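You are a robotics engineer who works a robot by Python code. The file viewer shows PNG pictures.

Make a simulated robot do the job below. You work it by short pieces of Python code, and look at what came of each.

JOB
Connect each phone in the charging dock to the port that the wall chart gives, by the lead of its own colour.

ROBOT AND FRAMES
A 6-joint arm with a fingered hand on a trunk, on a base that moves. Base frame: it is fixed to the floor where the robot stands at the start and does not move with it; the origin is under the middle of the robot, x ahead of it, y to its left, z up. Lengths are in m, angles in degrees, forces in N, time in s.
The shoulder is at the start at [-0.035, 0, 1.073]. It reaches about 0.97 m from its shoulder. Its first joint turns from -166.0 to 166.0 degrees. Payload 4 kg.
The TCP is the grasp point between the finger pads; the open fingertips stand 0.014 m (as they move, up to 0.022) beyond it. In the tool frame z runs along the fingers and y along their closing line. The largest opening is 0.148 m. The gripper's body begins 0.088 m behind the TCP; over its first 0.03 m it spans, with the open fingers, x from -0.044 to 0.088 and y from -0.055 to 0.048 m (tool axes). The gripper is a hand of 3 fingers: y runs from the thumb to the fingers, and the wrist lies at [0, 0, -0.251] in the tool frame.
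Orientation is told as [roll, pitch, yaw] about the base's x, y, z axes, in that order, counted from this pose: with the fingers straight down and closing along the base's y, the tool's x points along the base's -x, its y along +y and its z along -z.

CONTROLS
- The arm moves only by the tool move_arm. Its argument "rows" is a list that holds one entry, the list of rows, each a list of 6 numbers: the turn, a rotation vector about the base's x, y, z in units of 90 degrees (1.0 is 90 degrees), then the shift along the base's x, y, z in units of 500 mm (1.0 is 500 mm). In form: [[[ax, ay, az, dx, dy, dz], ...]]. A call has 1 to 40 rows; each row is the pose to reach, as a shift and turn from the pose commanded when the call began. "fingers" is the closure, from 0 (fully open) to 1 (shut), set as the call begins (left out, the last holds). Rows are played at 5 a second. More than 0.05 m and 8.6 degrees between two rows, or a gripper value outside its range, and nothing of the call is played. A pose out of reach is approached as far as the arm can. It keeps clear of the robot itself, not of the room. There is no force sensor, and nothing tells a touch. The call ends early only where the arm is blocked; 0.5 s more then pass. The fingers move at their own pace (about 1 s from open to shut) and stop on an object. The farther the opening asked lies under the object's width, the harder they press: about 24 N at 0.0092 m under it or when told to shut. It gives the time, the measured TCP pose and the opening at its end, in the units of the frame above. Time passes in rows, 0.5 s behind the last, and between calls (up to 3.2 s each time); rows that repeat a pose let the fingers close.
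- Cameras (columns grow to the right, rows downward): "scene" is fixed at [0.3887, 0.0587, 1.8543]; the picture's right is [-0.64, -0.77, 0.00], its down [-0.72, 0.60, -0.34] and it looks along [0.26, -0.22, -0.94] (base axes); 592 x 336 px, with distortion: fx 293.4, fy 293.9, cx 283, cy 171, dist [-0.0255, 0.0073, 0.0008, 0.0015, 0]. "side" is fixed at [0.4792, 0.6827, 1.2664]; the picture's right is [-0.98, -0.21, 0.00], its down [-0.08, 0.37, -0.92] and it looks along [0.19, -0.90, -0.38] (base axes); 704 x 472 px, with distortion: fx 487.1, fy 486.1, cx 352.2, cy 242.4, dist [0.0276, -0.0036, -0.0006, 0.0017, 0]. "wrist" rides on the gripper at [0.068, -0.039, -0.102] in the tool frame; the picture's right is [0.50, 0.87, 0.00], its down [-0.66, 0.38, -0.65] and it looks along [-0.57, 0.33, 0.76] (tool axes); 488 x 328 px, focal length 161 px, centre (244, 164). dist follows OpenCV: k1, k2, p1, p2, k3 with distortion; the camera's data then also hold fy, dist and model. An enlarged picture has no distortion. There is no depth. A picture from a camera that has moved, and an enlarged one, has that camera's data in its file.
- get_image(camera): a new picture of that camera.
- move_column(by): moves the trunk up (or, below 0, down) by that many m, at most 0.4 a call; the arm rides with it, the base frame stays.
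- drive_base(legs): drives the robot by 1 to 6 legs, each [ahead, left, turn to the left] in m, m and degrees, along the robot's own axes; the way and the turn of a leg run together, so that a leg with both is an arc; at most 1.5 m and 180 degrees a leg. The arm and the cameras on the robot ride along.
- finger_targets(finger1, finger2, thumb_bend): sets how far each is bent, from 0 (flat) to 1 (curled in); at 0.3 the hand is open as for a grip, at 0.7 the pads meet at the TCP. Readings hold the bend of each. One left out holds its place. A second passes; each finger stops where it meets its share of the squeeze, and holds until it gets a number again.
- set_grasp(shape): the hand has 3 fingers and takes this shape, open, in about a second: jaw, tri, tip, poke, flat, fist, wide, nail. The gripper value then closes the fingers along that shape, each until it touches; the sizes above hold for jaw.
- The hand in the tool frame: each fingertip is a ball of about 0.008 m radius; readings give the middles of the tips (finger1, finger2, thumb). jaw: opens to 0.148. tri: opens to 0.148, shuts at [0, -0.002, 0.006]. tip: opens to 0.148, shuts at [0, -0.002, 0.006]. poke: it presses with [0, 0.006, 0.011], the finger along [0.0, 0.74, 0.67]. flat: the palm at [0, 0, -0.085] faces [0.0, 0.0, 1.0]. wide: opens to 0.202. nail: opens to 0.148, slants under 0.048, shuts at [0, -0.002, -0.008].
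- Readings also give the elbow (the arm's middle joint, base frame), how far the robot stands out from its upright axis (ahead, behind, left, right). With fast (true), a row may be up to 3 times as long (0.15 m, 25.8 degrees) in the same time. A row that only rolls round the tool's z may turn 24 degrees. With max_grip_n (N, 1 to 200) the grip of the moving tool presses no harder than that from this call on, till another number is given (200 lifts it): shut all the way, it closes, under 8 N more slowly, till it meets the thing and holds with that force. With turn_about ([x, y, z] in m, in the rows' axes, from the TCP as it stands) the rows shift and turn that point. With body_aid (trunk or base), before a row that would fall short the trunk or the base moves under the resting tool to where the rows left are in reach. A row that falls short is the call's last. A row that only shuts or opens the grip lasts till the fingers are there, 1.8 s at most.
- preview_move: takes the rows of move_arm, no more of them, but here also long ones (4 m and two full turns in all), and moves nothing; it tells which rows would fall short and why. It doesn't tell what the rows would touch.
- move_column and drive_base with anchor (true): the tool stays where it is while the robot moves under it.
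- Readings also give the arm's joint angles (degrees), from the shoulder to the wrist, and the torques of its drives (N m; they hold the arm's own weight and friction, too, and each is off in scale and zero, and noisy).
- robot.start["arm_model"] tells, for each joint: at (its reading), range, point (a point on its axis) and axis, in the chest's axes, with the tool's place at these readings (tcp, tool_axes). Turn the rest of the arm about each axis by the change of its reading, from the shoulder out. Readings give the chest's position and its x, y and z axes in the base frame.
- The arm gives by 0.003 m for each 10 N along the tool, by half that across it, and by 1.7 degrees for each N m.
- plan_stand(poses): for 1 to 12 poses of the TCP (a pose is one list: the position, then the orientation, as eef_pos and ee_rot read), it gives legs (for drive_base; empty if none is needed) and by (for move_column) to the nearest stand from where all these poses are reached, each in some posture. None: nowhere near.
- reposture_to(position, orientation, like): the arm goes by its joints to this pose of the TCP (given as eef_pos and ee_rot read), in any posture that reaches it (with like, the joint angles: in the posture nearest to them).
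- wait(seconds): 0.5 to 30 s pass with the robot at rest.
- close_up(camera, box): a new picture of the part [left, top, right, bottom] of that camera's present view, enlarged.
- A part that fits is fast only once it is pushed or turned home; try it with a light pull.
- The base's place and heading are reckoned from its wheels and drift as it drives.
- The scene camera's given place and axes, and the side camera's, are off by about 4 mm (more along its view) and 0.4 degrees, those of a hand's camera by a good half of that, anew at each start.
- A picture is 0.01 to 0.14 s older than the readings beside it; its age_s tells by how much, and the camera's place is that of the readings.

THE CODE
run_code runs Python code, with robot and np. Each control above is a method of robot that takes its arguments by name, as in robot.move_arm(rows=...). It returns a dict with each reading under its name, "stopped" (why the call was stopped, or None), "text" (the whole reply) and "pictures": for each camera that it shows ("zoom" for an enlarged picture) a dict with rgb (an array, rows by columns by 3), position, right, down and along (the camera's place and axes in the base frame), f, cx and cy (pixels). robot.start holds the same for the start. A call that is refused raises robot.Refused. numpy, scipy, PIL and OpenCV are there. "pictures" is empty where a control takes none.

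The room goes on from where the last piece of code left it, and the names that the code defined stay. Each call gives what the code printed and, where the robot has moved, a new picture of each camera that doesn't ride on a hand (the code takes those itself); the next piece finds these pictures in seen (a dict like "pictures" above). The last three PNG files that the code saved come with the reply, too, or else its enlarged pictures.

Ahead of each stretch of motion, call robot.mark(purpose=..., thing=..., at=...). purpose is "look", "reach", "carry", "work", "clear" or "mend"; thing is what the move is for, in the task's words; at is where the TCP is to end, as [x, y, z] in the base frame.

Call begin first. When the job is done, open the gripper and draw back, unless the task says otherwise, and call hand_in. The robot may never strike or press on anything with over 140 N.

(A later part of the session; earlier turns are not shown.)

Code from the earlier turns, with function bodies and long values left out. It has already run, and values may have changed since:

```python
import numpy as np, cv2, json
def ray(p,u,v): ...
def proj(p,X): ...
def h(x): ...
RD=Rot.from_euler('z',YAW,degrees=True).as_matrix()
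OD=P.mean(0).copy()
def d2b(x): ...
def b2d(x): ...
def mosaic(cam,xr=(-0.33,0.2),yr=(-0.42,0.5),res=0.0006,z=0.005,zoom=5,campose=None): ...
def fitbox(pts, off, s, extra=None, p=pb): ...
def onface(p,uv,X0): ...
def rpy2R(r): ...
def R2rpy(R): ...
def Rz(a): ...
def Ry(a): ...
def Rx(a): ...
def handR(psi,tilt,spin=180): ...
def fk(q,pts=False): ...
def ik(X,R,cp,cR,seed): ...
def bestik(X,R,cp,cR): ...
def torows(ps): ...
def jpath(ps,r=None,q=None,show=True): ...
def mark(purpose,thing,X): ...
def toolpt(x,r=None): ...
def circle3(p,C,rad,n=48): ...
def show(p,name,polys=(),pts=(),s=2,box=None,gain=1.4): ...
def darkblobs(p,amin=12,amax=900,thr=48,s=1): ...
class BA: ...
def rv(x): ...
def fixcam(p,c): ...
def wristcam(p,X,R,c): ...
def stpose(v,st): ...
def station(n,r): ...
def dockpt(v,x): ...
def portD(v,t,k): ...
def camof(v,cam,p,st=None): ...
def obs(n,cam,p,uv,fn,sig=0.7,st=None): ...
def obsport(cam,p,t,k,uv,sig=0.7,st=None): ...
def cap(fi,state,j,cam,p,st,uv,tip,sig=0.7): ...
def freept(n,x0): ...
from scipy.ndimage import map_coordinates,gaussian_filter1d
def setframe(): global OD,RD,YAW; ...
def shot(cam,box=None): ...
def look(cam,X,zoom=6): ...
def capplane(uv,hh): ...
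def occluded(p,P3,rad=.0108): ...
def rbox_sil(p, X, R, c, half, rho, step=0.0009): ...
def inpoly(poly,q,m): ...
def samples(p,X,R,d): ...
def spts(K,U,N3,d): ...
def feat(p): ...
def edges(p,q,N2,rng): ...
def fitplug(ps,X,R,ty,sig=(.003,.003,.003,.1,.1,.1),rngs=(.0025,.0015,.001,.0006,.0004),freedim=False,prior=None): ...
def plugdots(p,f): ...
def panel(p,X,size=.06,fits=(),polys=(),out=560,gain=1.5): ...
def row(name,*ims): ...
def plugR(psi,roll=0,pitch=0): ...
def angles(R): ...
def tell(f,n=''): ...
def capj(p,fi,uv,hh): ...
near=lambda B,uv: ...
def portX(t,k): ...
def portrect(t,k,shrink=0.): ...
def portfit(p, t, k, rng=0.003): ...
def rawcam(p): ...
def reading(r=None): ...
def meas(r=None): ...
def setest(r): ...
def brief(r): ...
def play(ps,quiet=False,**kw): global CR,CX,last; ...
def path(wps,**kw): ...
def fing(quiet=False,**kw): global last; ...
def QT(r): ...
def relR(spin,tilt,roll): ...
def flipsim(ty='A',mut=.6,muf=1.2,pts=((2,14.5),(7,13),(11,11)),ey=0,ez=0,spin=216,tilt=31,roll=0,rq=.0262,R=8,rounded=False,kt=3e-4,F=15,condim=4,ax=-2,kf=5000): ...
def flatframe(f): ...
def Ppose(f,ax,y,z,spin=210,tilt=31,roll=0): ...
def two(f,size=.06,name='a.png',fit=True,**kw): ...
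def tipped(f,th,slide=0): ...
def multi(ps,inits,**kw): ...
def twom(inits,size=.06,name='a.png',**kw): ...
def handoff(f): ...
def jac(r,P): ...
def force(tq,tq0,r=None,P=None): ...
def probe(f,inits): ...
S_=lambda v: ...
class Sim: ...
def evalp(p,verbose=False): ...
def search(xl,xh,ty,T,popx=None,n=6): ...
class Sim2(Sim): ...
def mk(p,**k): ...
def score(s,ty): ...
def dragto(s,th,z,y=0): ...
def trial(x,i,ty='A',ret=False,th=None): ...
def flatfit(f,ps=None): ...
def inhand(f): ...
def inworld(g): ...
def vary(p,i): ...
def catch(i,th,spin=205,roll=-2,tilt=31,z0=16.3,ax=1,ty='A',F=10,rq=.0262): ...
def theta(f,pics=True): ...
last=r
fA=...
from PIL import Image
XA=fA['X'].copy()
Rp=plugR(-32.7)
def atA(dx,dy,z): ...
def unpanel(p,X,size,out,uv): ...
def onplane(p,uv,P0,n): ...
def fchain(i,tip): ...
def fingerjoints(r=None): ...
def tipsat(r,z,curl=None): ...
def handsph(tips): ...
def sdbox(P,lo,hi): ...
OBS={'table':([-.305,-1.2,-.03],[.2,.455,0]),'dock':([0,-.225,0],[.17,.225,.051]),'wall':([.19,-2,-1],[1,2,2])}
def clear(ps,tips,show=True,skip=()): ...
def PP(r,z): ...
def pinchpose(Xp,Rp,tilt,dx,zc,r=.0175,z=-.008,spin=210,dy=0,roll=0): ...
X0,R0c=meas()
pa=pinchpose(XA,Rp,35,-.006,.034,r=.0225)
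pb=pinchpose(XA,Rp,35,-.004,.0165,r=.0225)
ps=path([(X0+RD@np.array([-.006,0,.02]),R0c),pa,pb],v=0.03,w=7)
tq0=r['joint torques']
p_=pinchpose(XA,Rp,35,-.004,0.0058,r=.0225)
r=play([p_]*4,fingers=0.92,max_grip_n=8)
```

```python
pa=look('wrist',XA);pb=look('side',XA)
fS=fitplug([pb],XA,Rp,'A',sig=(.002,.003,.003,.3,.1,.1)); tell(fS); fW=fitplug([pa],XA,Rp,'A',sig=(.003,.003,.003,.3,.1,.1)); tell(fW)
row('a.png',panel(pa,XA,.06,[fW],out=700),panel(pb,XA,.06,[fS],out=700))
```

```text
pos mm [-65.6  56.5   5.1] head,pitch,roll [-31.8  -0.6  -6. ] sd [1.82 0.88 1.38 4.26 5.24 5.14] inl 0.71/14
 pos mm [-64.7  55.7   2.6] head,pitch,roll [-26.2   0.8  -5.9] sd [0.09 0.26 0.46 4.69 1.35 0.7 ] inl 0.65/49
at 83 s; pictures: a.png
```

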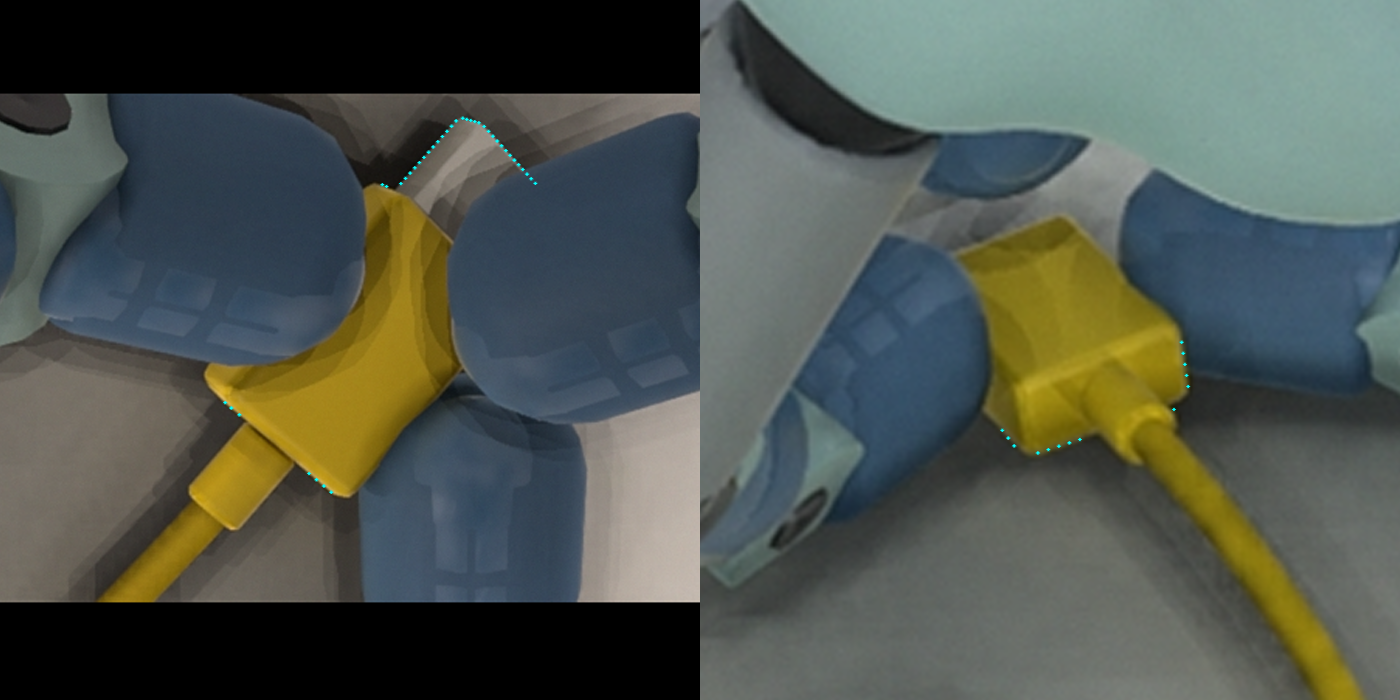

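```python
X0,R0c=meas()
ps=[(X0+np.array([0,0,dz]),R0c) for dz in (.004,.011,.019,.027,.035,.043,.05,.054)]
jpath(ps);clear(ps,last['fingertips'])
mark('carry','yellow lead, large plug',ps[-1][0])
r=play(ps); print(r['fingertips'])
Xg=XA+np.array([0,0,.051])
pa=look('wrist',Xg);pb=look('side',Xg);pc=look('side',d2b([-.14,.08,.02]),3)
row('a.png',panel(pa,Xg,.06,out=700),panel(pb,Xg,.06,out=700))
Image.fromarray(np.clip(pc['rgb']*1.4,0,255).astype(np.uint8)).resize((1408,944),Image.LANCZOS).save('s2.png')
```

```text
n 8 end [ 12.  15. 106. -47.  29. 142.] min|j5| 25.0 maxstep [0. 1. 0. 2. 1. 2.] err 0.0
table:3.9 f2L1@0 | table:2.6 nail3@0 | ph2:28.7 cam@0
t 84.8  D [-57.2  51.8  59.7] read-cmd [ 0.  -0.2 -1.2] [ 0.2 -0.1  0.2] bend [0.73, 0.7, 0.58] tips [[-14.8, 8.1, -8.2], [0.3, -17.0, -8.1]] 
  q [12.1, 15.3, 0.0, 105.4, -46.8, 28.9, 141.6] tq [1.07, -17.74, -0.67, -6.35, -0.29, -0.2, 0.07]
[[0.0095, 0.0062, -0.012], [-0.0148, 0.0081, -0.0082], [0.0003, -0.017, -0.0081]]
at 85 s; pictures: scene, side, a.png, s2.png
```

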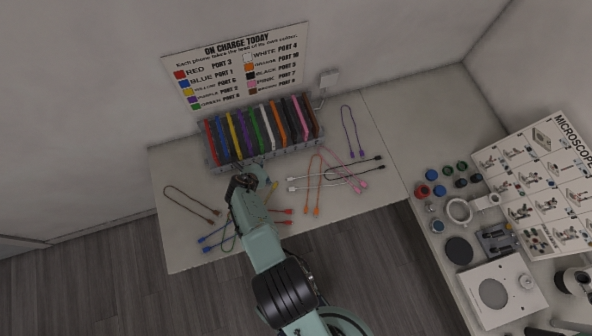

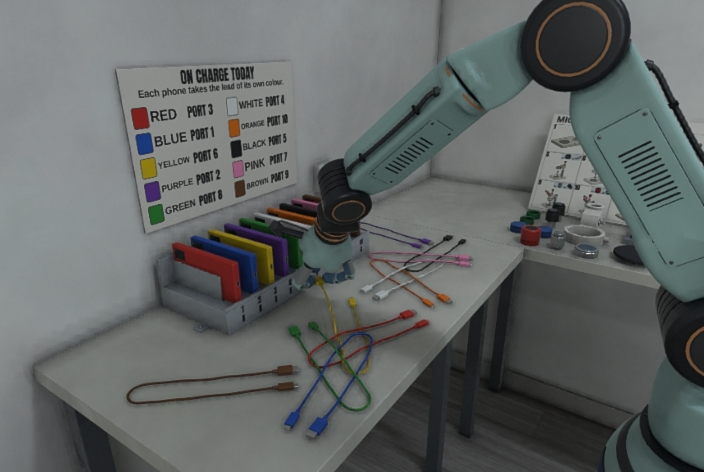

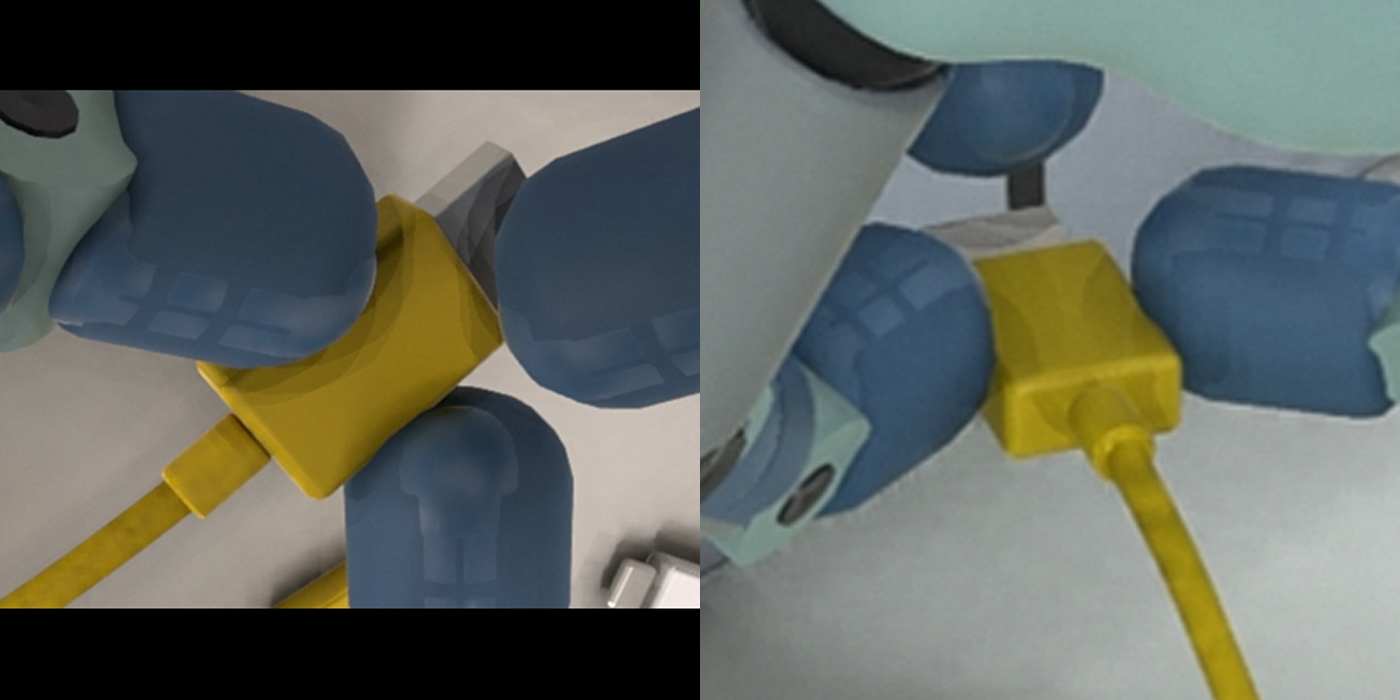

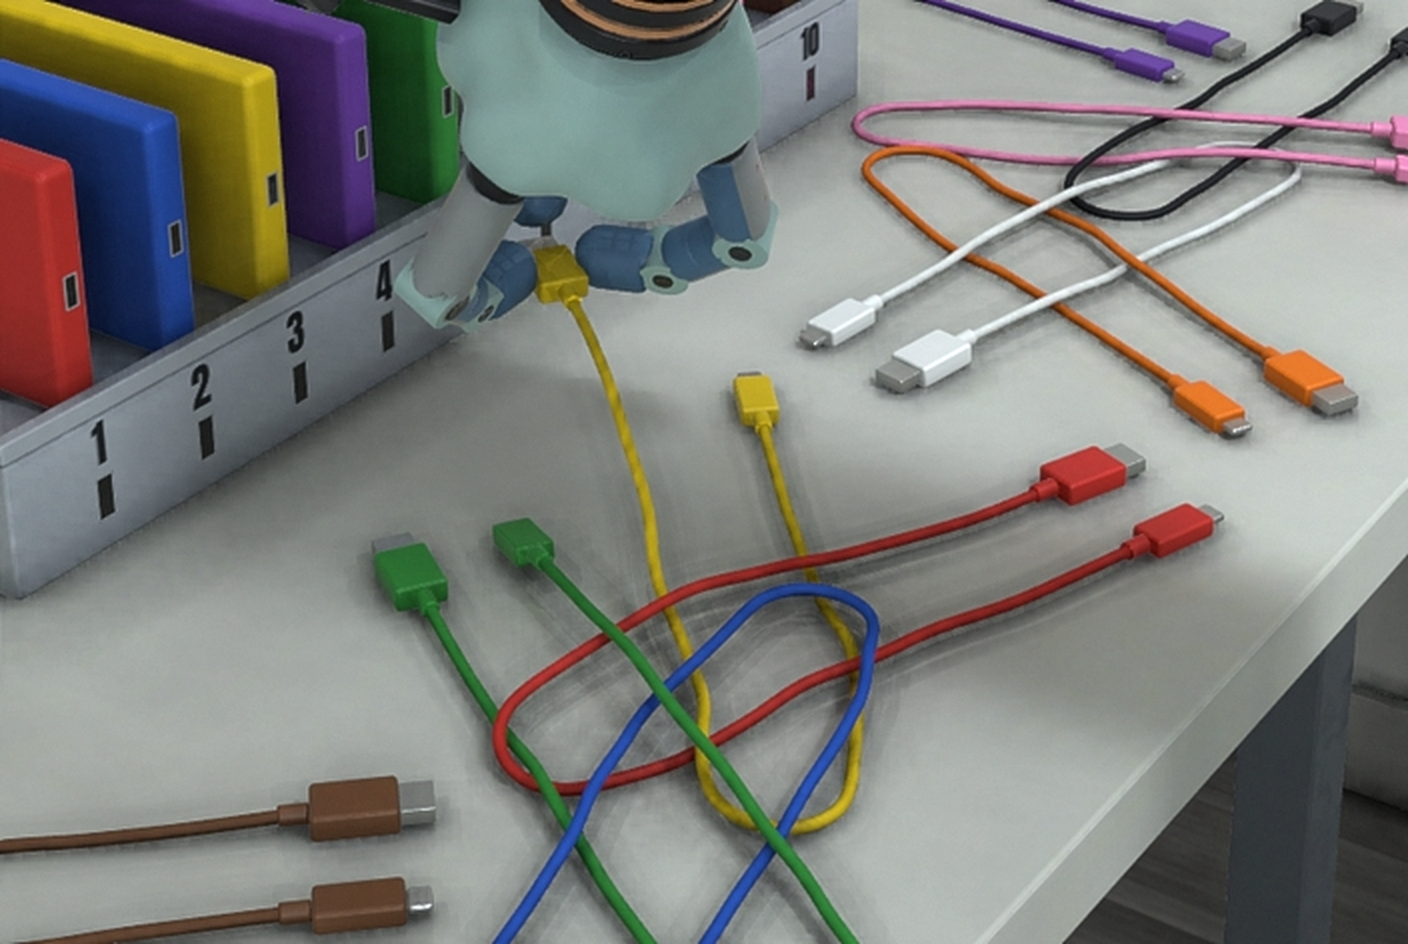

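```python
inits=[dict(X=Xg+RD@np.array([0,0,dz]),R=plugR(h,ro,pi),ty='A') for dz in (0,.002) for h in (-33,-40) for pi in (0,6) for ro in (-4,)]
fG=multi([pa,pb],inits); tell(fG)
row('a.png',panel(pa,Xg,.06,[fG],out=700),panel(pb,Xg,.06,[fG],out=700))
Xm,Rm=meas()
for t in last['fingertips']: print((fG['R'].T@(Xm+Rm@np.array(t)-fG['X'])*1e3).round(1))
pw=shot('wrist');psc=look('scene',d2b([-.14,.08,.02]),4)
Image.fromarray(np.clip(pw['rgb']*1.4,0,255).astype(np.uint8)).resize((1464,984),Image.LANCZOS).save('s1.png')
Image.fromarray(np.clip(psc['rgb']*1.4,0,255).astype(np.uint8)).resize((1184,672),Image.LANCZOS).save('s2.png')
```

```text
pos mm [-65.3  56.4  55. ] head,pitch,roll [-33.1   2.9  -1.6] sd [0.06 0.08 0.16 2.53 0.59 0.35] inl 0.75/71
[12.7 -0.6 20.3]
[ -2.2 -14.1   6.1]
[-1.9 15.2  7.1]
at 85 s; pictures: a.png, s1.png, s2.png
```

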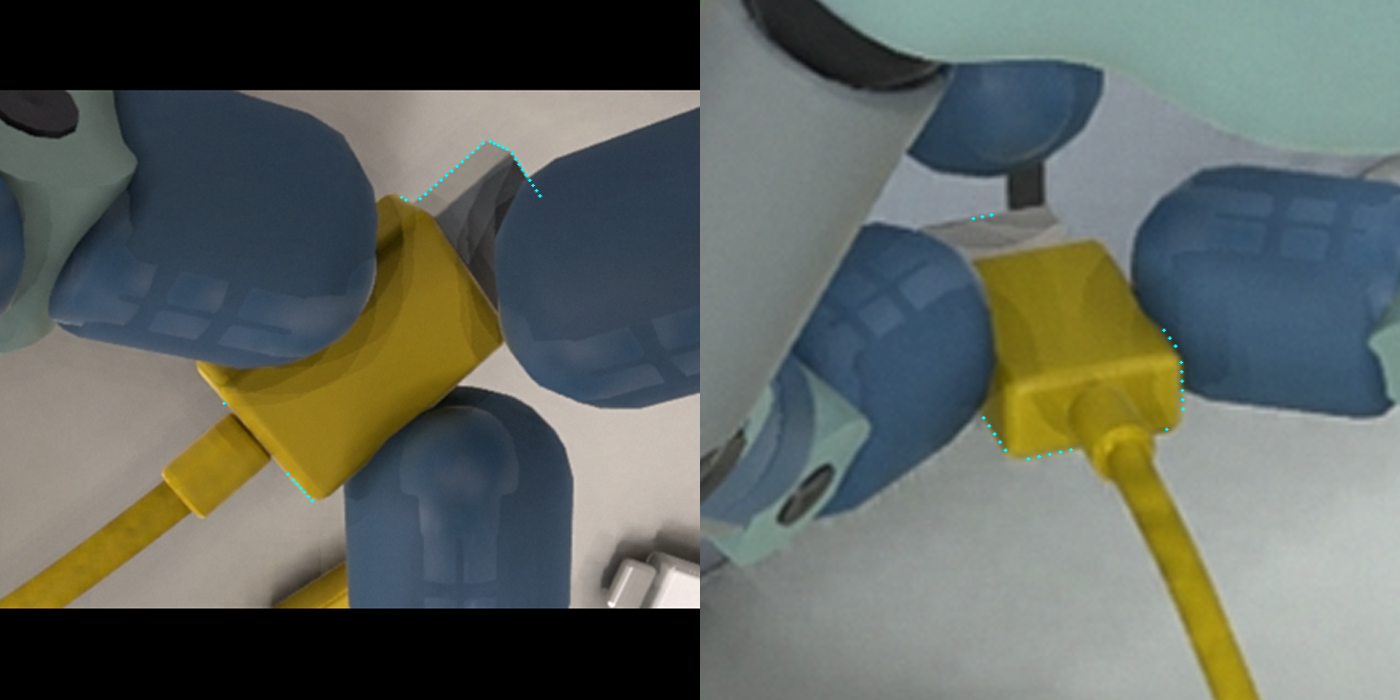

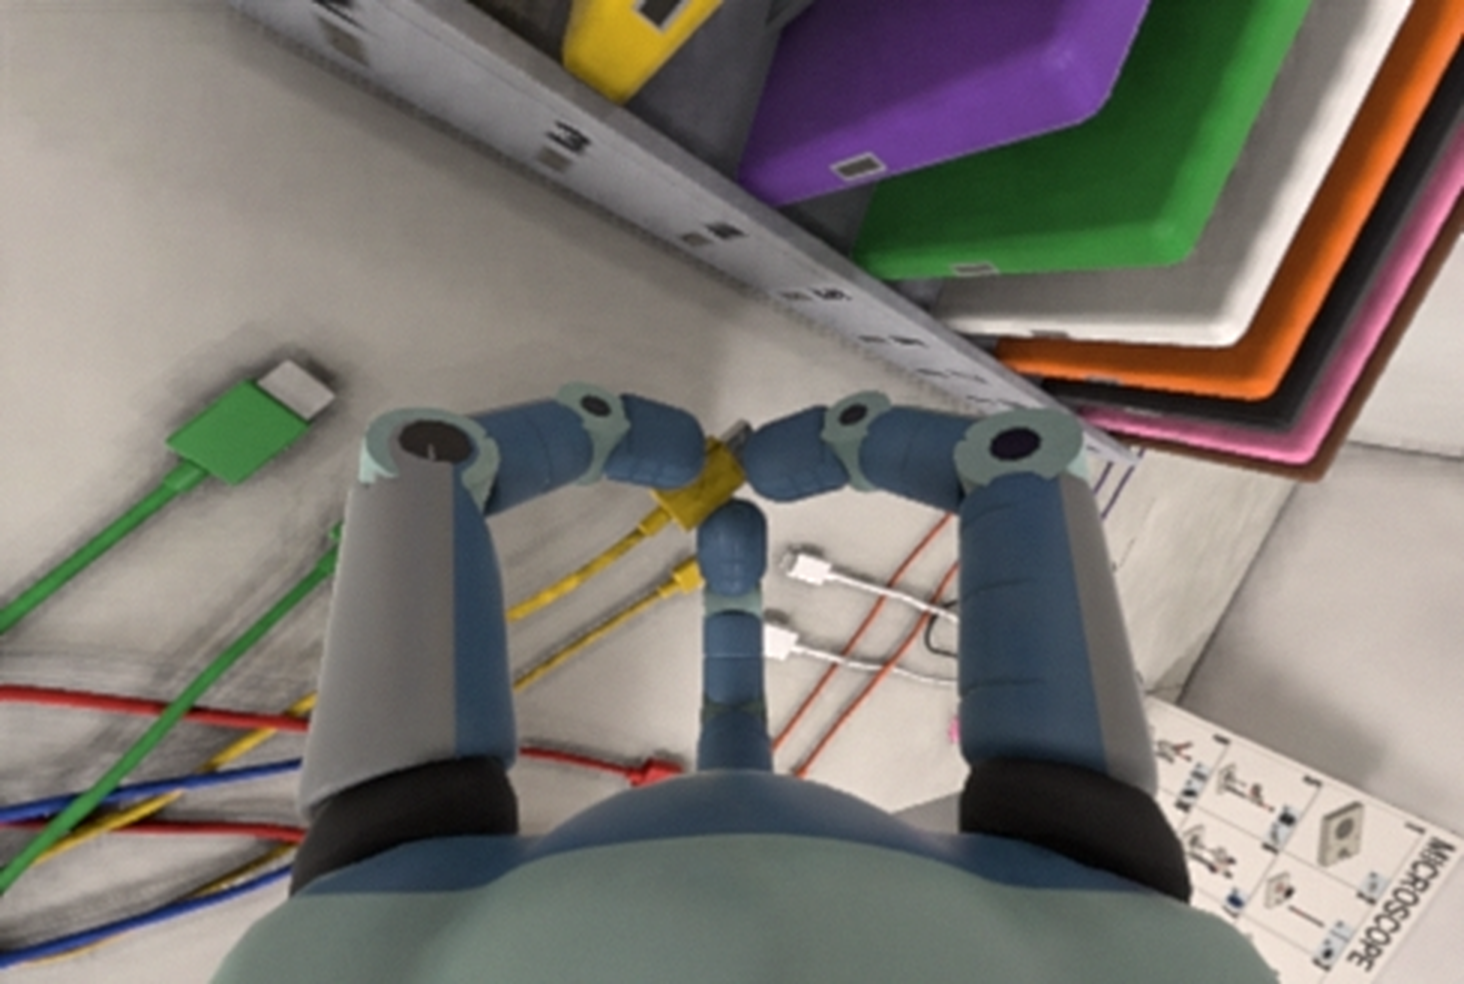

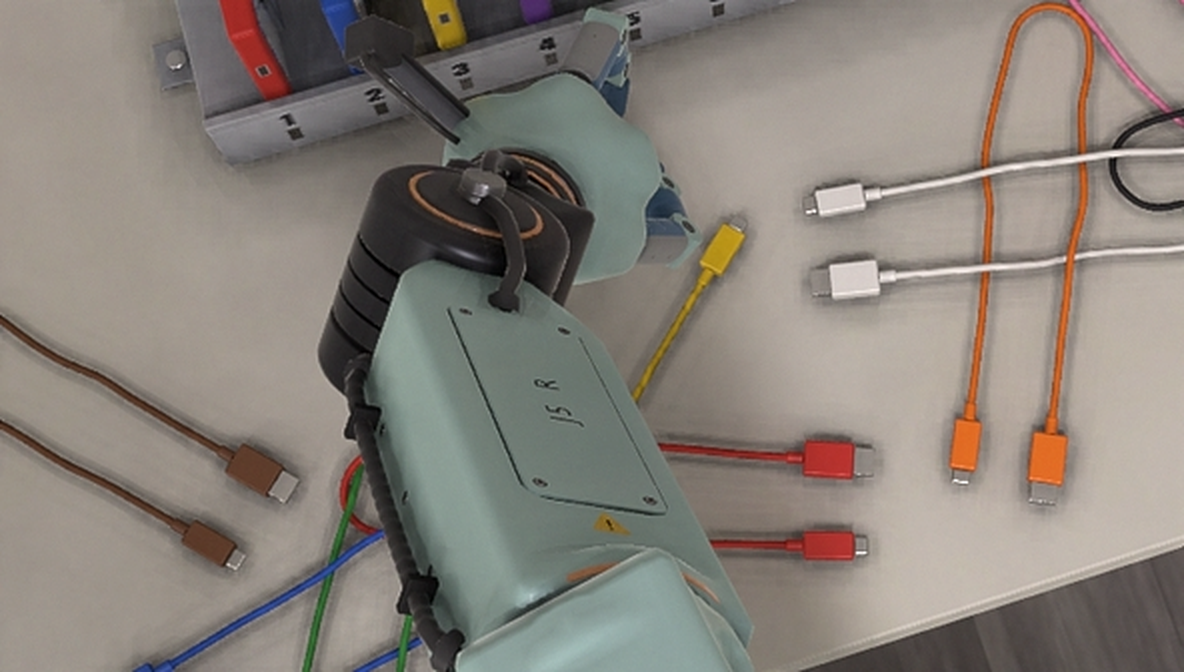

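```python
pc=look('side',d2b([-.14,.08,.02]),3); pwz=shot('wrist',[0,110,300,312])
def cmask(p,col):
    hsv=cv2.cvtColor(p['rgb'],cv2.COLOR_RGB2HSV).astype(float);h,s,v=hsv[...,0]*2,hsv[...,1]/255,hsv[...,2]
    if col=='yellow': return (h>38)&(h<62)&(s>.55)
    if col=='green': return (h>95)&(h<150)&(s>.4)
    if col=='red': return ((h<8)|(h>350))&(s>.55)
from scipy.ndimage import distance_transform_edt as edt
mw=cmask(pwz,'yellow');dw=edt(mw)-edt(~mw)
ms=cmask(pc,'yellow');print(pc['rgb'].shape,pwz['rgb'].shape)
sc=pc['rgb'].shape[1]/1408
pts=[(575,305),(592,340),(605,375),(618,415),(632,460),(648,510),(652,550),(660,590),(678,635),(690,665),(700,700),(702,740),(708,785)]
for u,v in pts:
    u*=sc;v*=sc;vi=int(round(v));us=np.arange(int(u)-8,int(u)+9);m=ms[vi,us]
    if m.any(): u=us[m].mean()
    o,d=ray(pc,u,vi);zs=np.arange(0,.062,.0005);P=o+np.outer((OD[2]+zs-o[2])/d[2],d);q=proj(pwz,P)
    val=map_coordinates(dw,[q[:,1],q[:,0]],order=1,cval=-99);i=val.argmax();g=b2d(P[i]);print((g*1e3).round(1),val[i].round(1),'plugframe',(fG['R'].T@(P[i]-fG['X'])*1e3).round(1))
Image.fromarray(np.clip(pwz['rgb']*1.4,0,255).astype(np.uint8)).resize((1200,808),Image.LANCZOS).save('s1.png')
```

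```text
(474, 704, 3) (328, 488, 3)
[-73.8  58.8  48. ] 7.2 plugframe [-8.8 -2.5 -6.7]
[-60.   32.2  19.5] 5.7 plugframe [ 15.8 -16.4 -36.9]
[-59.9  24.1   2.5] 4.1 plugframe [ 19.4 -22.6 -54.3]
[-115.6   90.3   36. ] 1.6 plugframe [-61.5   1.4 -15.9]
[-120.4   90.3   22.5] -5.6 plugframe [-66.3  -0.9 -29.3]
[-125.7   90.3    7. ] -12.7 plugframe [-71.5  -3.4 -44.6]
[-156.3  129.4   24. ] -5.1 plugframe [-117.6   12.1  -24.8]
[-160.5  131.6   13.5] 2.5 plugframe [-122.9   11.9  -35. ]
[-169.4  134.4    3. ] 3.0 plugframe [-132.3    9.7  -45.1]
[-179.9  143.9    3. ] 3.4 plugframe [-146.3   11.8  -44.3]
[-195.3  160.1    6.5] 3.5 plugframe [-167.8   16.9  -39.6]
[-203.2  168.1    1.5] 3.4 plugframe [-179.1   19.4  -44. ]
[-212.5  182.6    0. ] -4.4 plugframe [-194.8   26.5  -44.5]
at 85 s; pictures: s1.png
```

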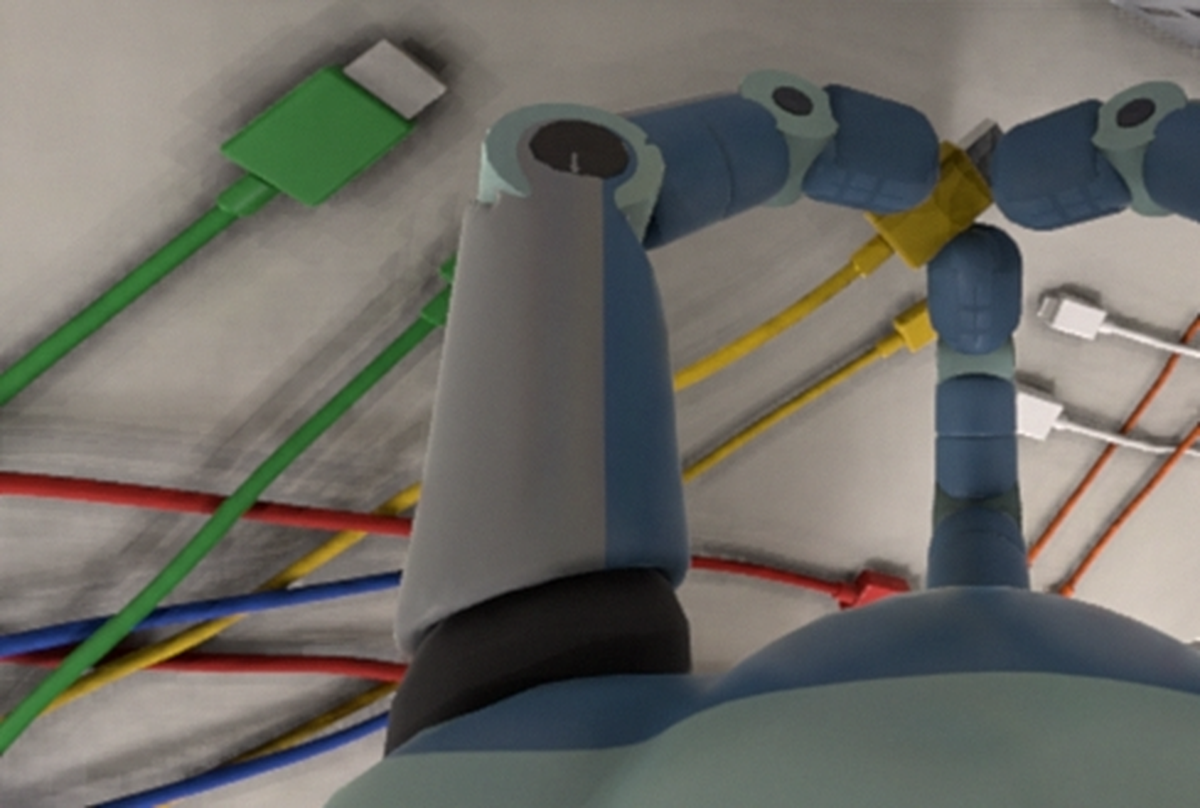

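```python
Xq=d2b([-.12,.135,.008])
pb2=look('side',Xq,6); pw2=shot('wrist',[0,130,165,241]); psc2=look('scene',Xq,6)
Image.fromarray(np.clip(pb2['rgb']*1.4,0,255).astype(np.uint8)).resize((1408,944),Image.LANCZOS).save('s1.png')
def curve3(pa,pb,col,P0,P1,n=14,seed=None):
    # fit a 3D polyline through two views, starting from a straight guess
    ds=[]
    for p in (pa,pb):
        m=cmask(p,col); ds.append(cv2.GaussianBlur((edt(m)-edt(~m)).astype(np.float32),(0,0),1.0))
    out=[]
    for s in np.linspace(0,1,n):
        c=P0+(P1-P0)*s; a=(P1-P0)/np.linalg.norm(P1-P0); l=np.cross([0,0,1],a); l/=np.linalg.norm(l)
        g=np.stack(np.meshgrid(np.arange(-.008,.008,.00025),np.arange(-.012,.012,.00025)),-1).reshape(-1,2)
        P=c+np.outer(g[:,0],l)+np.outer(g[:,1],[0,0,1]); v=0;vs=[]
        for p,dm in zip((pa,pb),ds):
            q=proj(p,P); vs.append(map_coordinates(dm,[q[:,1],q[:,0]],order=1,cval=-30)/(p['f']/np.linalg.norm(p['position']-c))*1e3)
        v=vs[0]+vs[1];i=v.argmax(); out.append(P[i]); print((b2d(P[i])*1e3).round(1),round(vs[0][i],1),round(vs[1][i],1))
    return np.array(out)
pc=look('side',d2b([-.15,.16,.01]),4)
cg=curve3(pc,pwz,'green',d2b([-.122,.136,.010]),d2b([-.235,.215,.012]),14)
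print('A leg'); cg2=curve3(pc,pwz,'green',d2b([-.105,.168,.003]),d2b([-.145,.195,.003]),6)
print('yellow'); cy=curve3(look('side',d2b([-.11,.09,.04]),4),pwz,'yellow',d2b([-.083,.068,.053]),d2b([-.113,.089,.040]),6)
cy=curve3(pc,pwz,'yellow',d2b([-.16,.13,.015]),d2b([-.21,.17,.008]),8)
```

```text
[-121.4  136.8   16. ] 4.0 1.6
[-131.3  141.3   12.2] 1.4 1.9
[-140.4  146.7   13.8] 1.5 2.0
[-149.5  152.2   15.2] 1.3 2.2
[-159.1  157.    15.9] 1.4 2.4
[-168.9  161.5   16. ] 1.5 2.4
[-178.5  166.3   15.7] 1.3 2.7
[-187.3  172.2   16.3] 1.3 3.7
[-196.   178.3   19.5] 0.9 2.6
[-204.7  184.3    7.9] -4.8 -3.9
[-213.4  190.4   22. ] 1.5 -27.3
[-222.1  196.5   23.4] 1.2 -28.2
[-230.7  202.6   23.6] 0.4 -29.2
[-239.4  208.6   23.8] -0.4 -30.1
A leg
[-105.8  166.8   12.8] 4.8 2.4
[-114.1  171.7    2.5] 1.4 2.9
[-122.4  176.7    2.5] 1.5 2.8
[-130.5  181.9    2.5] 1.5 2.8
[-138.7  187.1    3. ] 1.5 3.1
[-147.   192.1   -4.2] -2.3 3.1
yellow
[-79.4  73.1  62.5] 5.3 1.1
[-85.   77.9  62.2] 1.9 1.3
[-95.6  75.6  46.8] 1.3 1.3
[-101.6   79.8   44.4] 1.3 1.4
[-107.3   84.4   42.6] 1.3 1.4
[-113.   89.   40.] 1.4 1.5
[-158.8  131.6   15.2] 0.9 1.9
[-168.7  133.8    3.2] 1.4 2.0
[-174.1  141.6    8.5] 1.3 2.0
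[-183.   145.2    0. ] 1.0 2.0
[-189.7  151.5   -0.5] 1.5 1.6
[-194.6  159.9    7.5] 1.2 2.7
[-200.7  167.     4.8] 1.3 2.6
[-206.1  174.9    1.8] -0.2 2.2
at 85 s; pictures: s1.png
```

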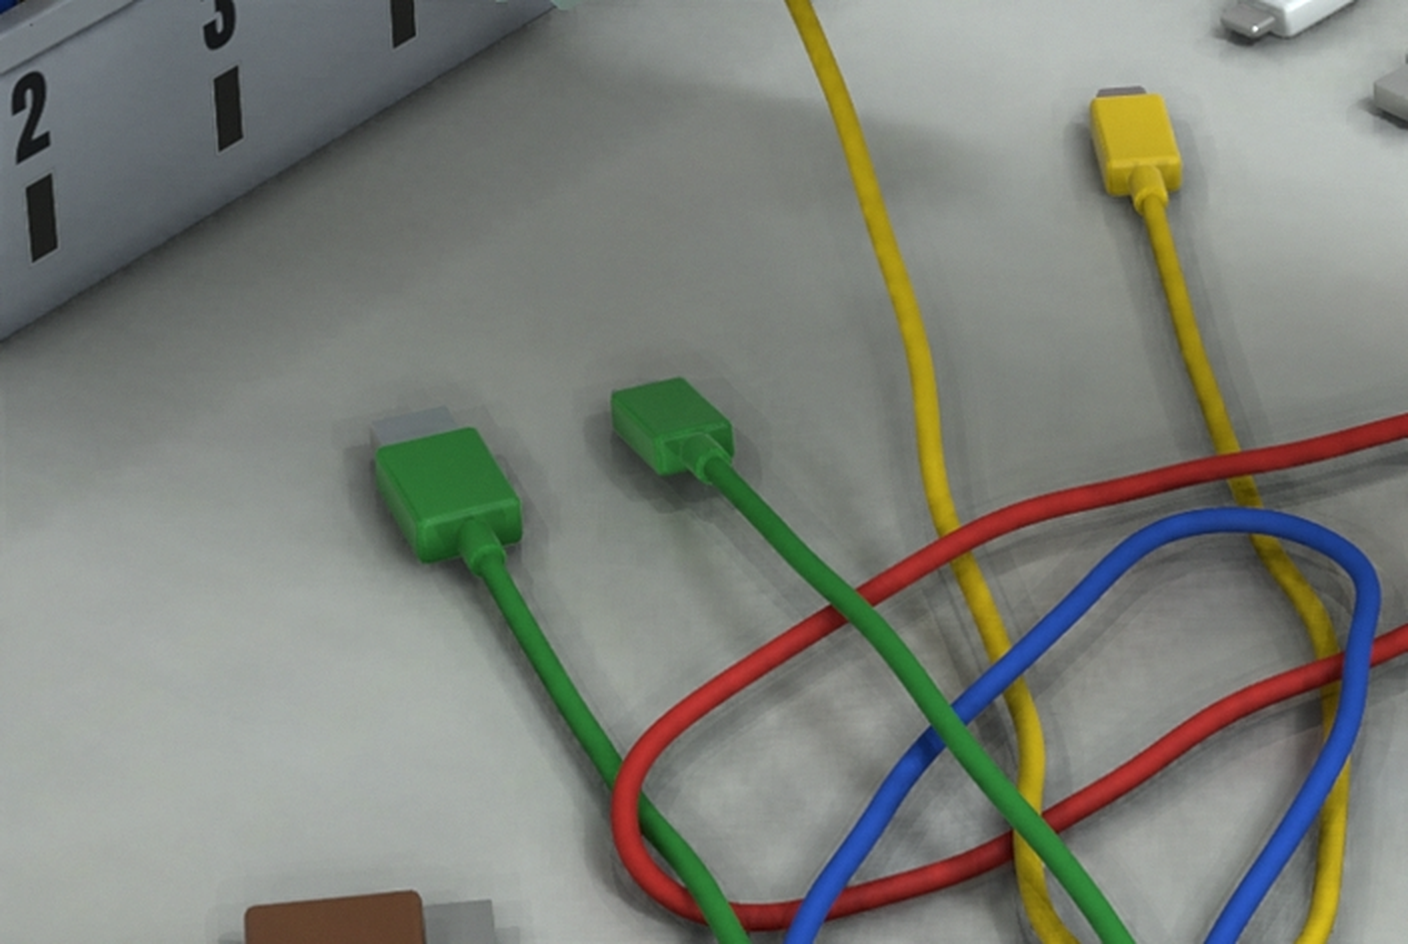

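```python
gG=inhand(fG)
def hand4(g,P,Rp_): R=Rp_@g['R'].T; return d2b(P)-R@g['X'],R
print(robot.start['arm_model'])
# table edges from the side camera
def edgefit(p,A,B,n=40,rng=.012,nd=None):
    A=np.array(A,float);B=np.array(B,float);nd=np.array(nd,float);out=[]
    g=cv2.GaussianBlur(p['rgb'].astype(np.float32).mean(2),(0,0),.8)
    ts=np.arange(-rng,rng,.0002);prof=[]
    for s in np.linspace(0,1,n):
        P=np.array([d2b(A+(B-A)*s+nd*t) for t in ts]);q=proj(p,P)
        prof.append(map_coordinates(g,[q[:,1],q[:,0]],order=1,mode='nearest'))
    return ts,np.array(prof)
import matplotlib; matplotlib.use('Agg'); import matplotlib.pyplot as plt
fig,ax=plt.subplots(2,2,figsize=(12,7))
for j,(cam,z) in enumerate([('side',5),('scene',5)]):
    p=look(cam,d2b([-.10,.455,0]),z); ts,pr=edgefit(p,[-.14,.455,0],[-.06,.455,0],nd=[0,1,0]); ax[0,j].plot((ts+.455)*1e3,pr.mean(0));ax[0,j].grid();ax[0,j].set_title(cam+' left')
    if j==0: pe=p
    p=look(cam,d2b([-.305,.32,0]),z); ts,pr=edgefit(p,[-.305,.29,0],[-.305,.36,0],nd=[1,0,0]); ax[1,j].plot((ts-.305)*1e3,pr.mean(0));ax[1,j].grid();ax[1,j].set_title(cam+' front')
plt.savefig('s1.png');plt.close()
pe=look('side',d2b([-.18,.42,-.02]),2)
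Image.fromarray(np.clip(pe['rgb']*1.4,0,255).astype(np.uint8)).resize((1056,708),Image.LANCZOS).save('s2.png')
```

```text
{'at': [12.81, -10.42, 0.0, 96.15, 2.15, 84.78, -102.83], 'range': [[-164.0, 164.0], [-84.0, 118.0], [0.0, 0.0], [2.0, 147.0], [-164.0, 164.0], [-115.0, 115.0], [-172.0, 172.0]], 'point': [[0.03, 0.0, -0.1675], [0.03, 0.0, 0.0], [0.0102, 0.0045, 0.1105], [0.0004, 0.0067, 0.3751], [0.1052, -0.0171, 0.4212], [0.3337, -0.0691, 0.4387], [0.3456, -0.0691, 0.3697]], 'axis': [[0.0, 0.0, -1.0], [0.2218, 0.9751, 0.0], [0.0, 0.0, 0.0], [0.2218, 0.9751, 0.0], [0.9724, -0.2212, 0.0744], [0.2189, 0.975, 0.0374], [0.1689, -0.0001, -0.9856]], 'slides': [False, False, False, False, False, False, False], 'tcp': [0.3761, -0.0691, 0.1916], 'tool_axes': [[-0.9856, 0.0001, -0.1689], [0.0001, 1.0, -0.0001], [0.1689, -0.0001, -0.9856]]}
Traceback (most recent call last):
  File "code91", line 13, in <module>
    import matplotlib; matplotlib.use('Agg'); import matplotlib.pyplot as plt
    ^^^^^^^^^^^^^^^^^
ModuleNotFoundError: No module named 'matplotlib'
at 85 s; pictures: none, as the robot has not moved
```

```python
def steps(ts,pr,c):
    m=pr.mean(0);d=np.gradient(m);i=np.argsort(-np.abs(d));got=[]
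    for k in i:
        if all(abs(k-j)>6 for j in got): got.append(k)
        if len(got)==3: break
    return [(round((ts[k]+c)*1e3,1),round(float(d[k]),2)) for k in got]
for cam,z in [('side',5),('scene',5)]:
    for x in (-.26,-.1,.05):
        p=look(cam,d2b([x,.455,0]),z); print(cam,'left',x,steps(*edgefit(p,[x-.03,.455,0],[x+.03,.455,0],nd=[0,1,0]),.455))
    for y in (.38,.2,0,-.2,-.38):
        p=look(cam,d2b([-.305,y,0]),z); print(cam,'front',y,steps(*edgefit(p,[-.305,y-.03,0],[-.305,y+.03,0],nd=[1,0,0]),-.305))
pe=look('side',d2b([-.18,.42,-.02]),2)
Image.fromarray(np.clip(pe['rgb']*1.4,0,255).astype(np.uint8)).resize((1056,708),Image.LANCZOS).save('s2.png')
pe=look('side',d2b([-.305,.25,-.02]),4)
Image.fromarray(np.clip(pe['rgb']*1.4,0,255).astype(np.uint8)).resize((1056,708),Image.LANCZOS).save('s1.png')
```

```text
side left -0.26 [(np.float64(461.4), -0.06), (np.float64(462.8), -0.06), (np.float64(443.2), -0.05)]
side left -0.1 [(np.float64(456.2), -4.09), (np.float64(454.8), -0.49), (np.float64(453.4), 0.32)]
side left 0.05 [(np.float64(456.0), -3.34), (np.float64(454.6), -0.54), (np.float64(453.2), 0.3)]
side front 0.38 [(np.float64(-305.8), 1.5), (np.float64(-303.2), -0.93), (np.float64(-313.8), 0.1)]
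side front 0.2 [(np.float64(-305.8), 5.36), (np.float64(-303.2), -2.35), (np.float64(-294.2), -0.21)]
side front 0 [(np.float64(-305.8), 3.6), (np.float64(-303.2), -1.54), (np.float64(-311.2), -0.22)]
side front -0.2 [(np.float64(-305.8), 4.04), (np.float64(-303.2), -1.81), (np.float64(-307.8), 0.14)]
side front -0.38 [(np.float64(-305.8), 3.19), (np.float64(-303.4), -1.28), (np.float64(-317.0), 0.77)]
scene left -0.26 [(np.float64(454.4), -6.81), (np.float64(466.2), -0.98), (np.float64(455.8), -0.49)]
scene left -0.1 [(np.float64(455.0), -6.53), (np.float64(466.4), -0.66), (np.float64(453.2), 0.35)]
scene left 0.05 [(np.float64(455.4), -1.52), (np.float64(453.6), 0.28), (np.float64(456.8), -0.07)]
scene front 0.38 [(np.float64(-308.4), 7.06), (np.float64(-305.0), 2.25), (np.float64(-303.2), -1.56)]
scene front 0.2 [(np.float64(-308.0), 5.43), (np.float64(-304.8), 2.22), (np.float64(-303.0), -1.17)]
scene front 0 [(np.float64(-307.8), 7.86), (np.float64(-304.4), 2.1), (np.float64(-302.6), -1.06)]
scene front -0.2 [(np.float64(-307.6), 8.06), (np.float64(-304.2), 2.56), (np.float64(-302.4), -1.27)]
scene front -0.38 [(np.float64(-307.4), 9.04), (np.float64(-303.8), 2.64), (np.float64(-302.0), -0.98)]
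at 85 s; pictures: s2.png, s1.png
```

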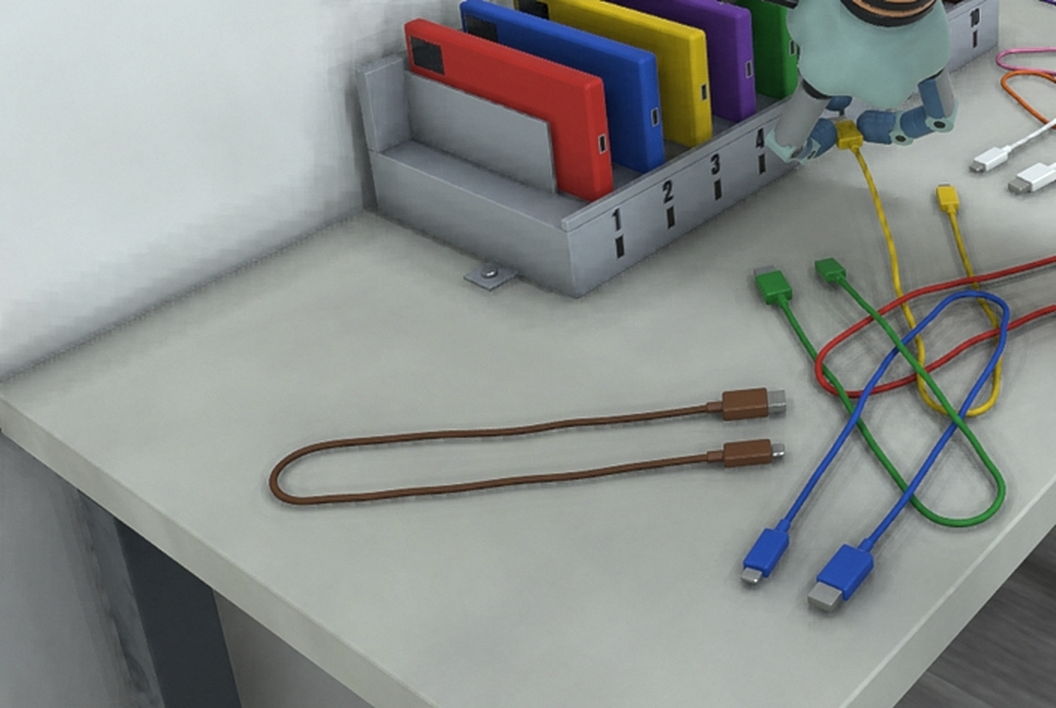

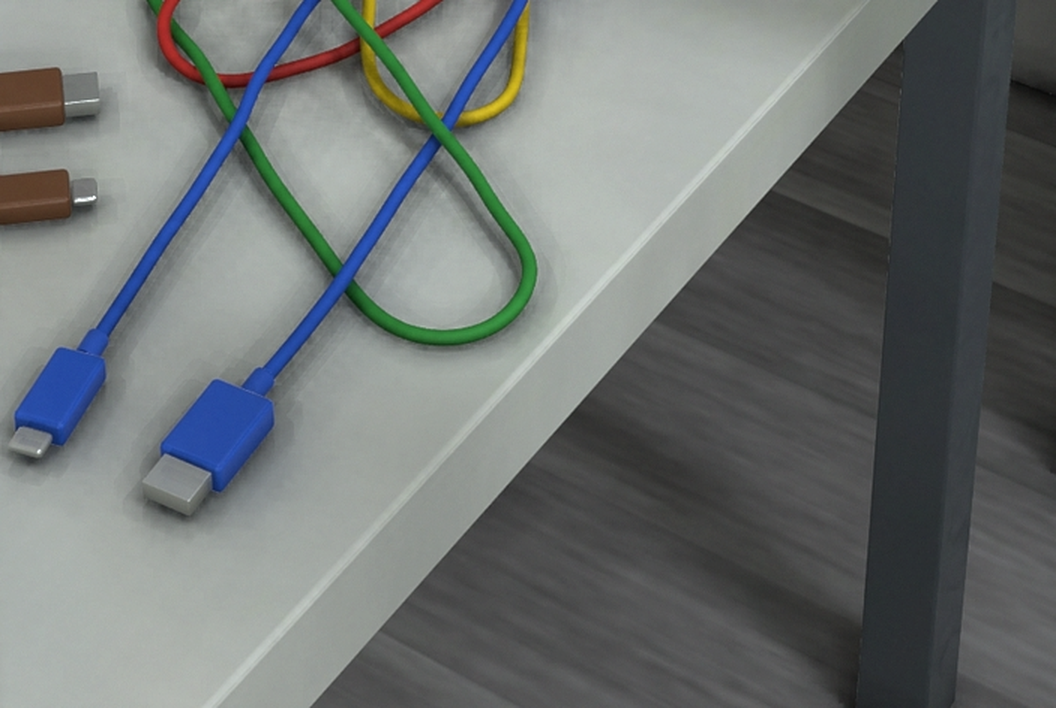

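```python
OBS['table']=([-.3052,-1.2,-.028],[.2,.4555,0])
W=[hand4(gG,[-.072,.11,.06],plugR(5,0,-15)),hand4(gG,[-.075,.22,.055],plugR(50,0,-10)),hand4(gG,[-.082,.35,.035],plugR(72,0,0)),hand4(gG,[-.082,.445,.02],plugR(75,0,-5))]
ps=path(W,v=0.022,w=6); jpath(ps); clear(ps,last['fingertips'])
mark('carry','yellow lead, large plug',W[-1][0])
r=play(ps); print(r['fingertips'])
g=inworld(gG); fG2=two(g,.07)
pe=look('side',d2b([-.14,.28,0]),2)
Image.fromarray(np.clip(pe['rgb']*1.4,0,255).astype(np.uint8)).resize((1056,708),Image.LANCZOS).save('s2.png')
```

```text
n 27 end [-7. 37. 69. 26. 47. -1.] min|j5| 27.0 maxstep [ 2.  2.  4. 10.  3. 14.] err 0.0
table:19.3 f2L1@26 | table:15.9 nail2@26 | ph3:18.6 f1L0@7
t 90.7  D [-79.9 454.6  23.3] read-cmd [ 0.3 -0.5 -0.2] [ 0.3 -0.1 -0.2] bend [0.73, 0.7, 0.59] tips [[-14.7, 8.4, -7.8], [0.3, -17.0, -8.1]] 
  q [-7.0, 36.8, 0.0, 68.7, 26.4, 47.0, -1.4] tq [-0.57, -24.36, -0.16, -7.25, 0.46, -0.24, -0.01]
[[0.0109, 0.006, -0.0113], [-0.0147, 0.0084, -0.0078], [0.0003, -0.017, -0.0081]]
 pos mm [-83.  445.   21.8] head,pitch,roll [76.9  0.5  2.7] sd [0.05 0.15 0.21 2.34 1.23 0.61] inl 0.44/108
at 91 s; pictures: scene, side, a.png, s2.png
```

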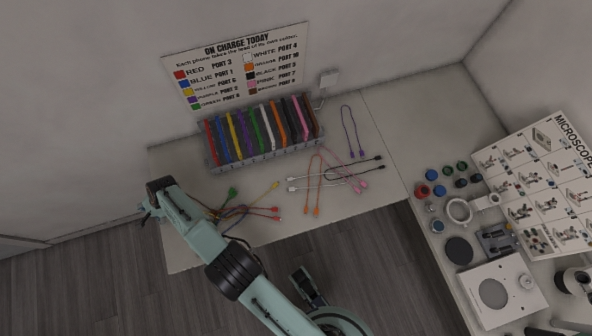

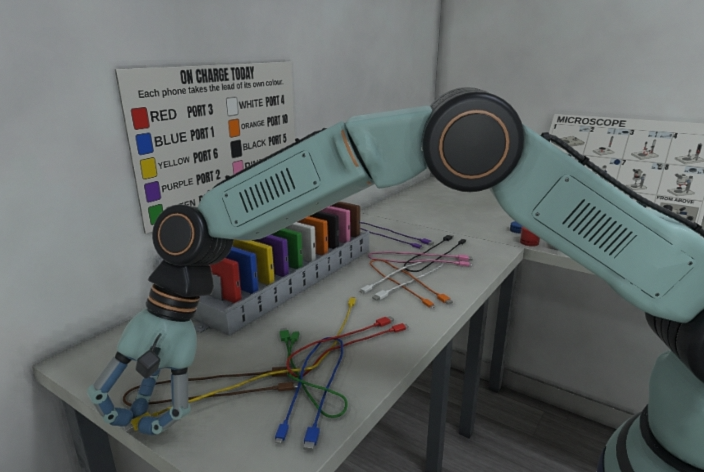

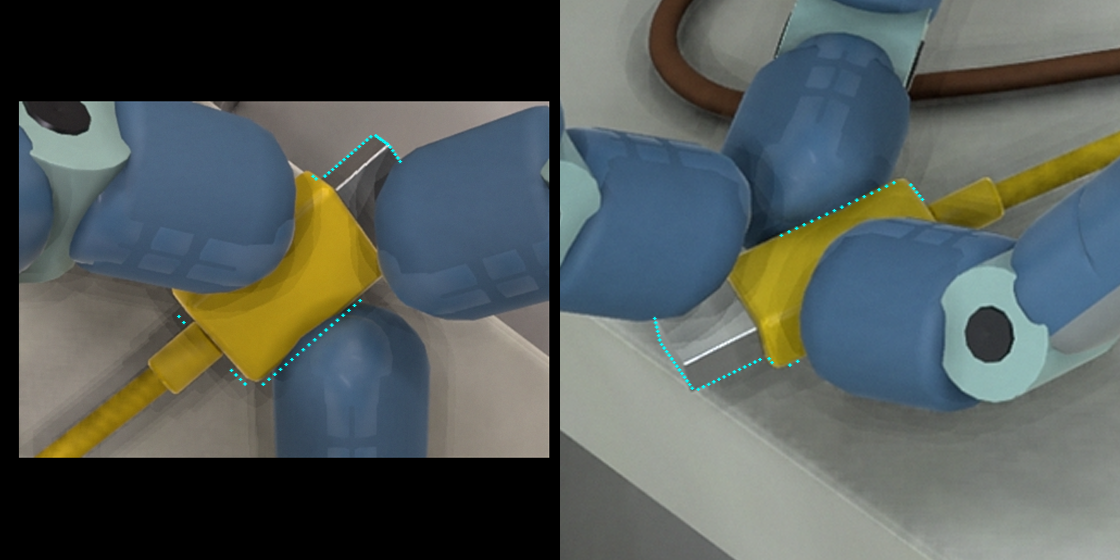

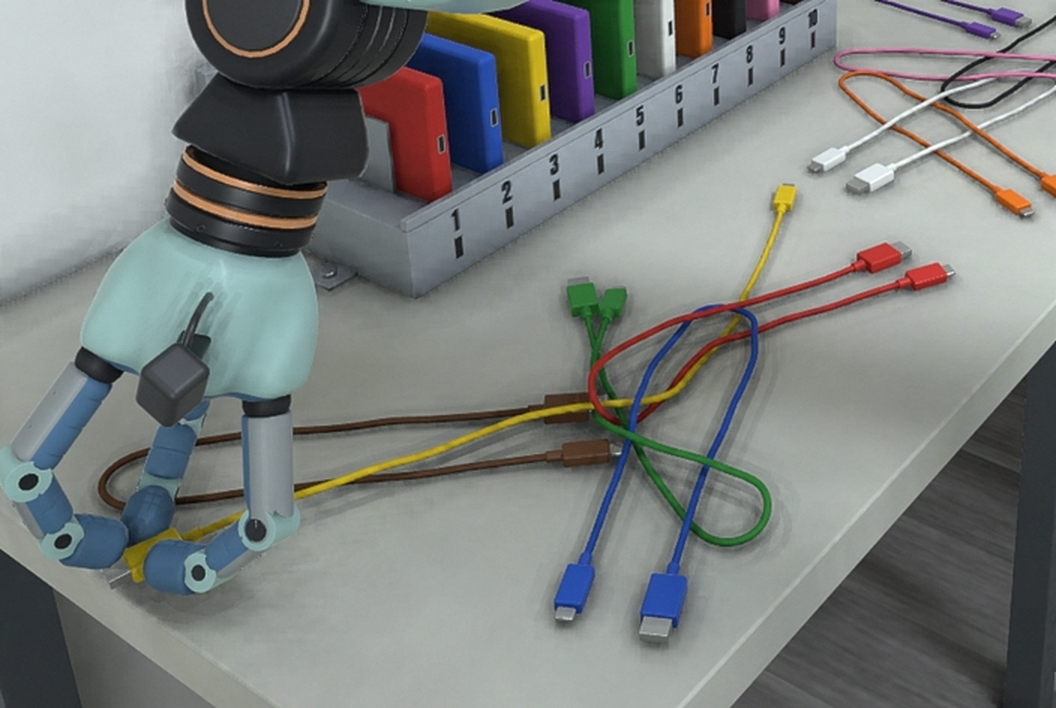

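```python
pw_=look('wrist',g['X']); gW=multi([pw_],[g,dict(g,R=g['R']@Ry(5)),dict(g,R=g['R']@Rx(5))],sig=(.002,.002,.002,.06,.06,.06)); tell(gW,'wrist')
gS=multi([look('side',g['X'])],[g,fG2],sig=(.002,.002,.002,.06,.06,.06)); tell(gS,'side')
W=[hand4(gG,[-.0765,.4695,.004],plugR(74,0,-10))]
ps=path(W,v=0.012,w=4); jpath(ps); clear(ps,last['fingertips'])
mark('carry','yellow lead, large plug',W[-1][0])
r=play(ps)
g=inworld(gG); gS=multi([look('side',g['X'])],[g],sig=(.002,.002,.002,.06,.06,.06)); tell(gS,'side')
r=play([W[-1]]*3,fingers=0.72)
```

```text
wrist pos mm [-81.5 445.4  19.2] head,pitch,roll [73.  -7.5 -0.5] sd [0.14 0.17 0.53 2.77 1.8  1.03] inl 0.79/34
side pos mm [-82.7 444.6  21.5] head,pitch,roll [75.9 -0.9  3.6] sd [0.3  1.44 1.04 1.66 1.16 0.79] inl 0.60/58
n 4 end [-10.  43.  58.  17.  52.   9.] min|j5| 48.0 maxstep [1. 2. 4. 3. 2. 4.] err 0.0
table:4.2 f2L1@3 | table:3.4 f2L2@3
t 92.6  D [-74.2 479.3   6.5] read-cmd [-0.4  0.3 -1.9] [-0.2 -0.1  0.1] bend [0.73, 0.71, 0.59] tips [[-15.6, 7.9, -8.7], [0.3, -17.0, -8.1]] 
  q [-10.3, 43.0, 0.0, 58.1, 17.1, 52.4, 9.4] tq [-0.92, -25.74, -0.4, -7.34, 0.26, -0.28, 0.03]
side pos mm [-77.4 469.    3.5] head,pitch,roll [73.2 -6.6  1.9] sd [0.06 1.32 1.04 1.5  0.87 0.7 ] inl 0.70/60
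t 94.5  D [-74.2 479.3   6.5] read-cmd [-1.6  1.  -1.3] [-0.  -0.2  0.1] bend [0.63, 0.64, 0.52] tips [[-22.8, 14.4, -9.7], [-0.3, -28.4, -7.6]] 
  q [-10.3, 43.0, 0.0, 58.2, 17.2, 52.3, 9.3] tq [1.2, -25.31, -0.4, -7.43, -0.29, -0.19, 0.04]
at 95 s; pictures: scene, side, 310_zoom.png, 311_zoom.png, 313_zoom.png
```

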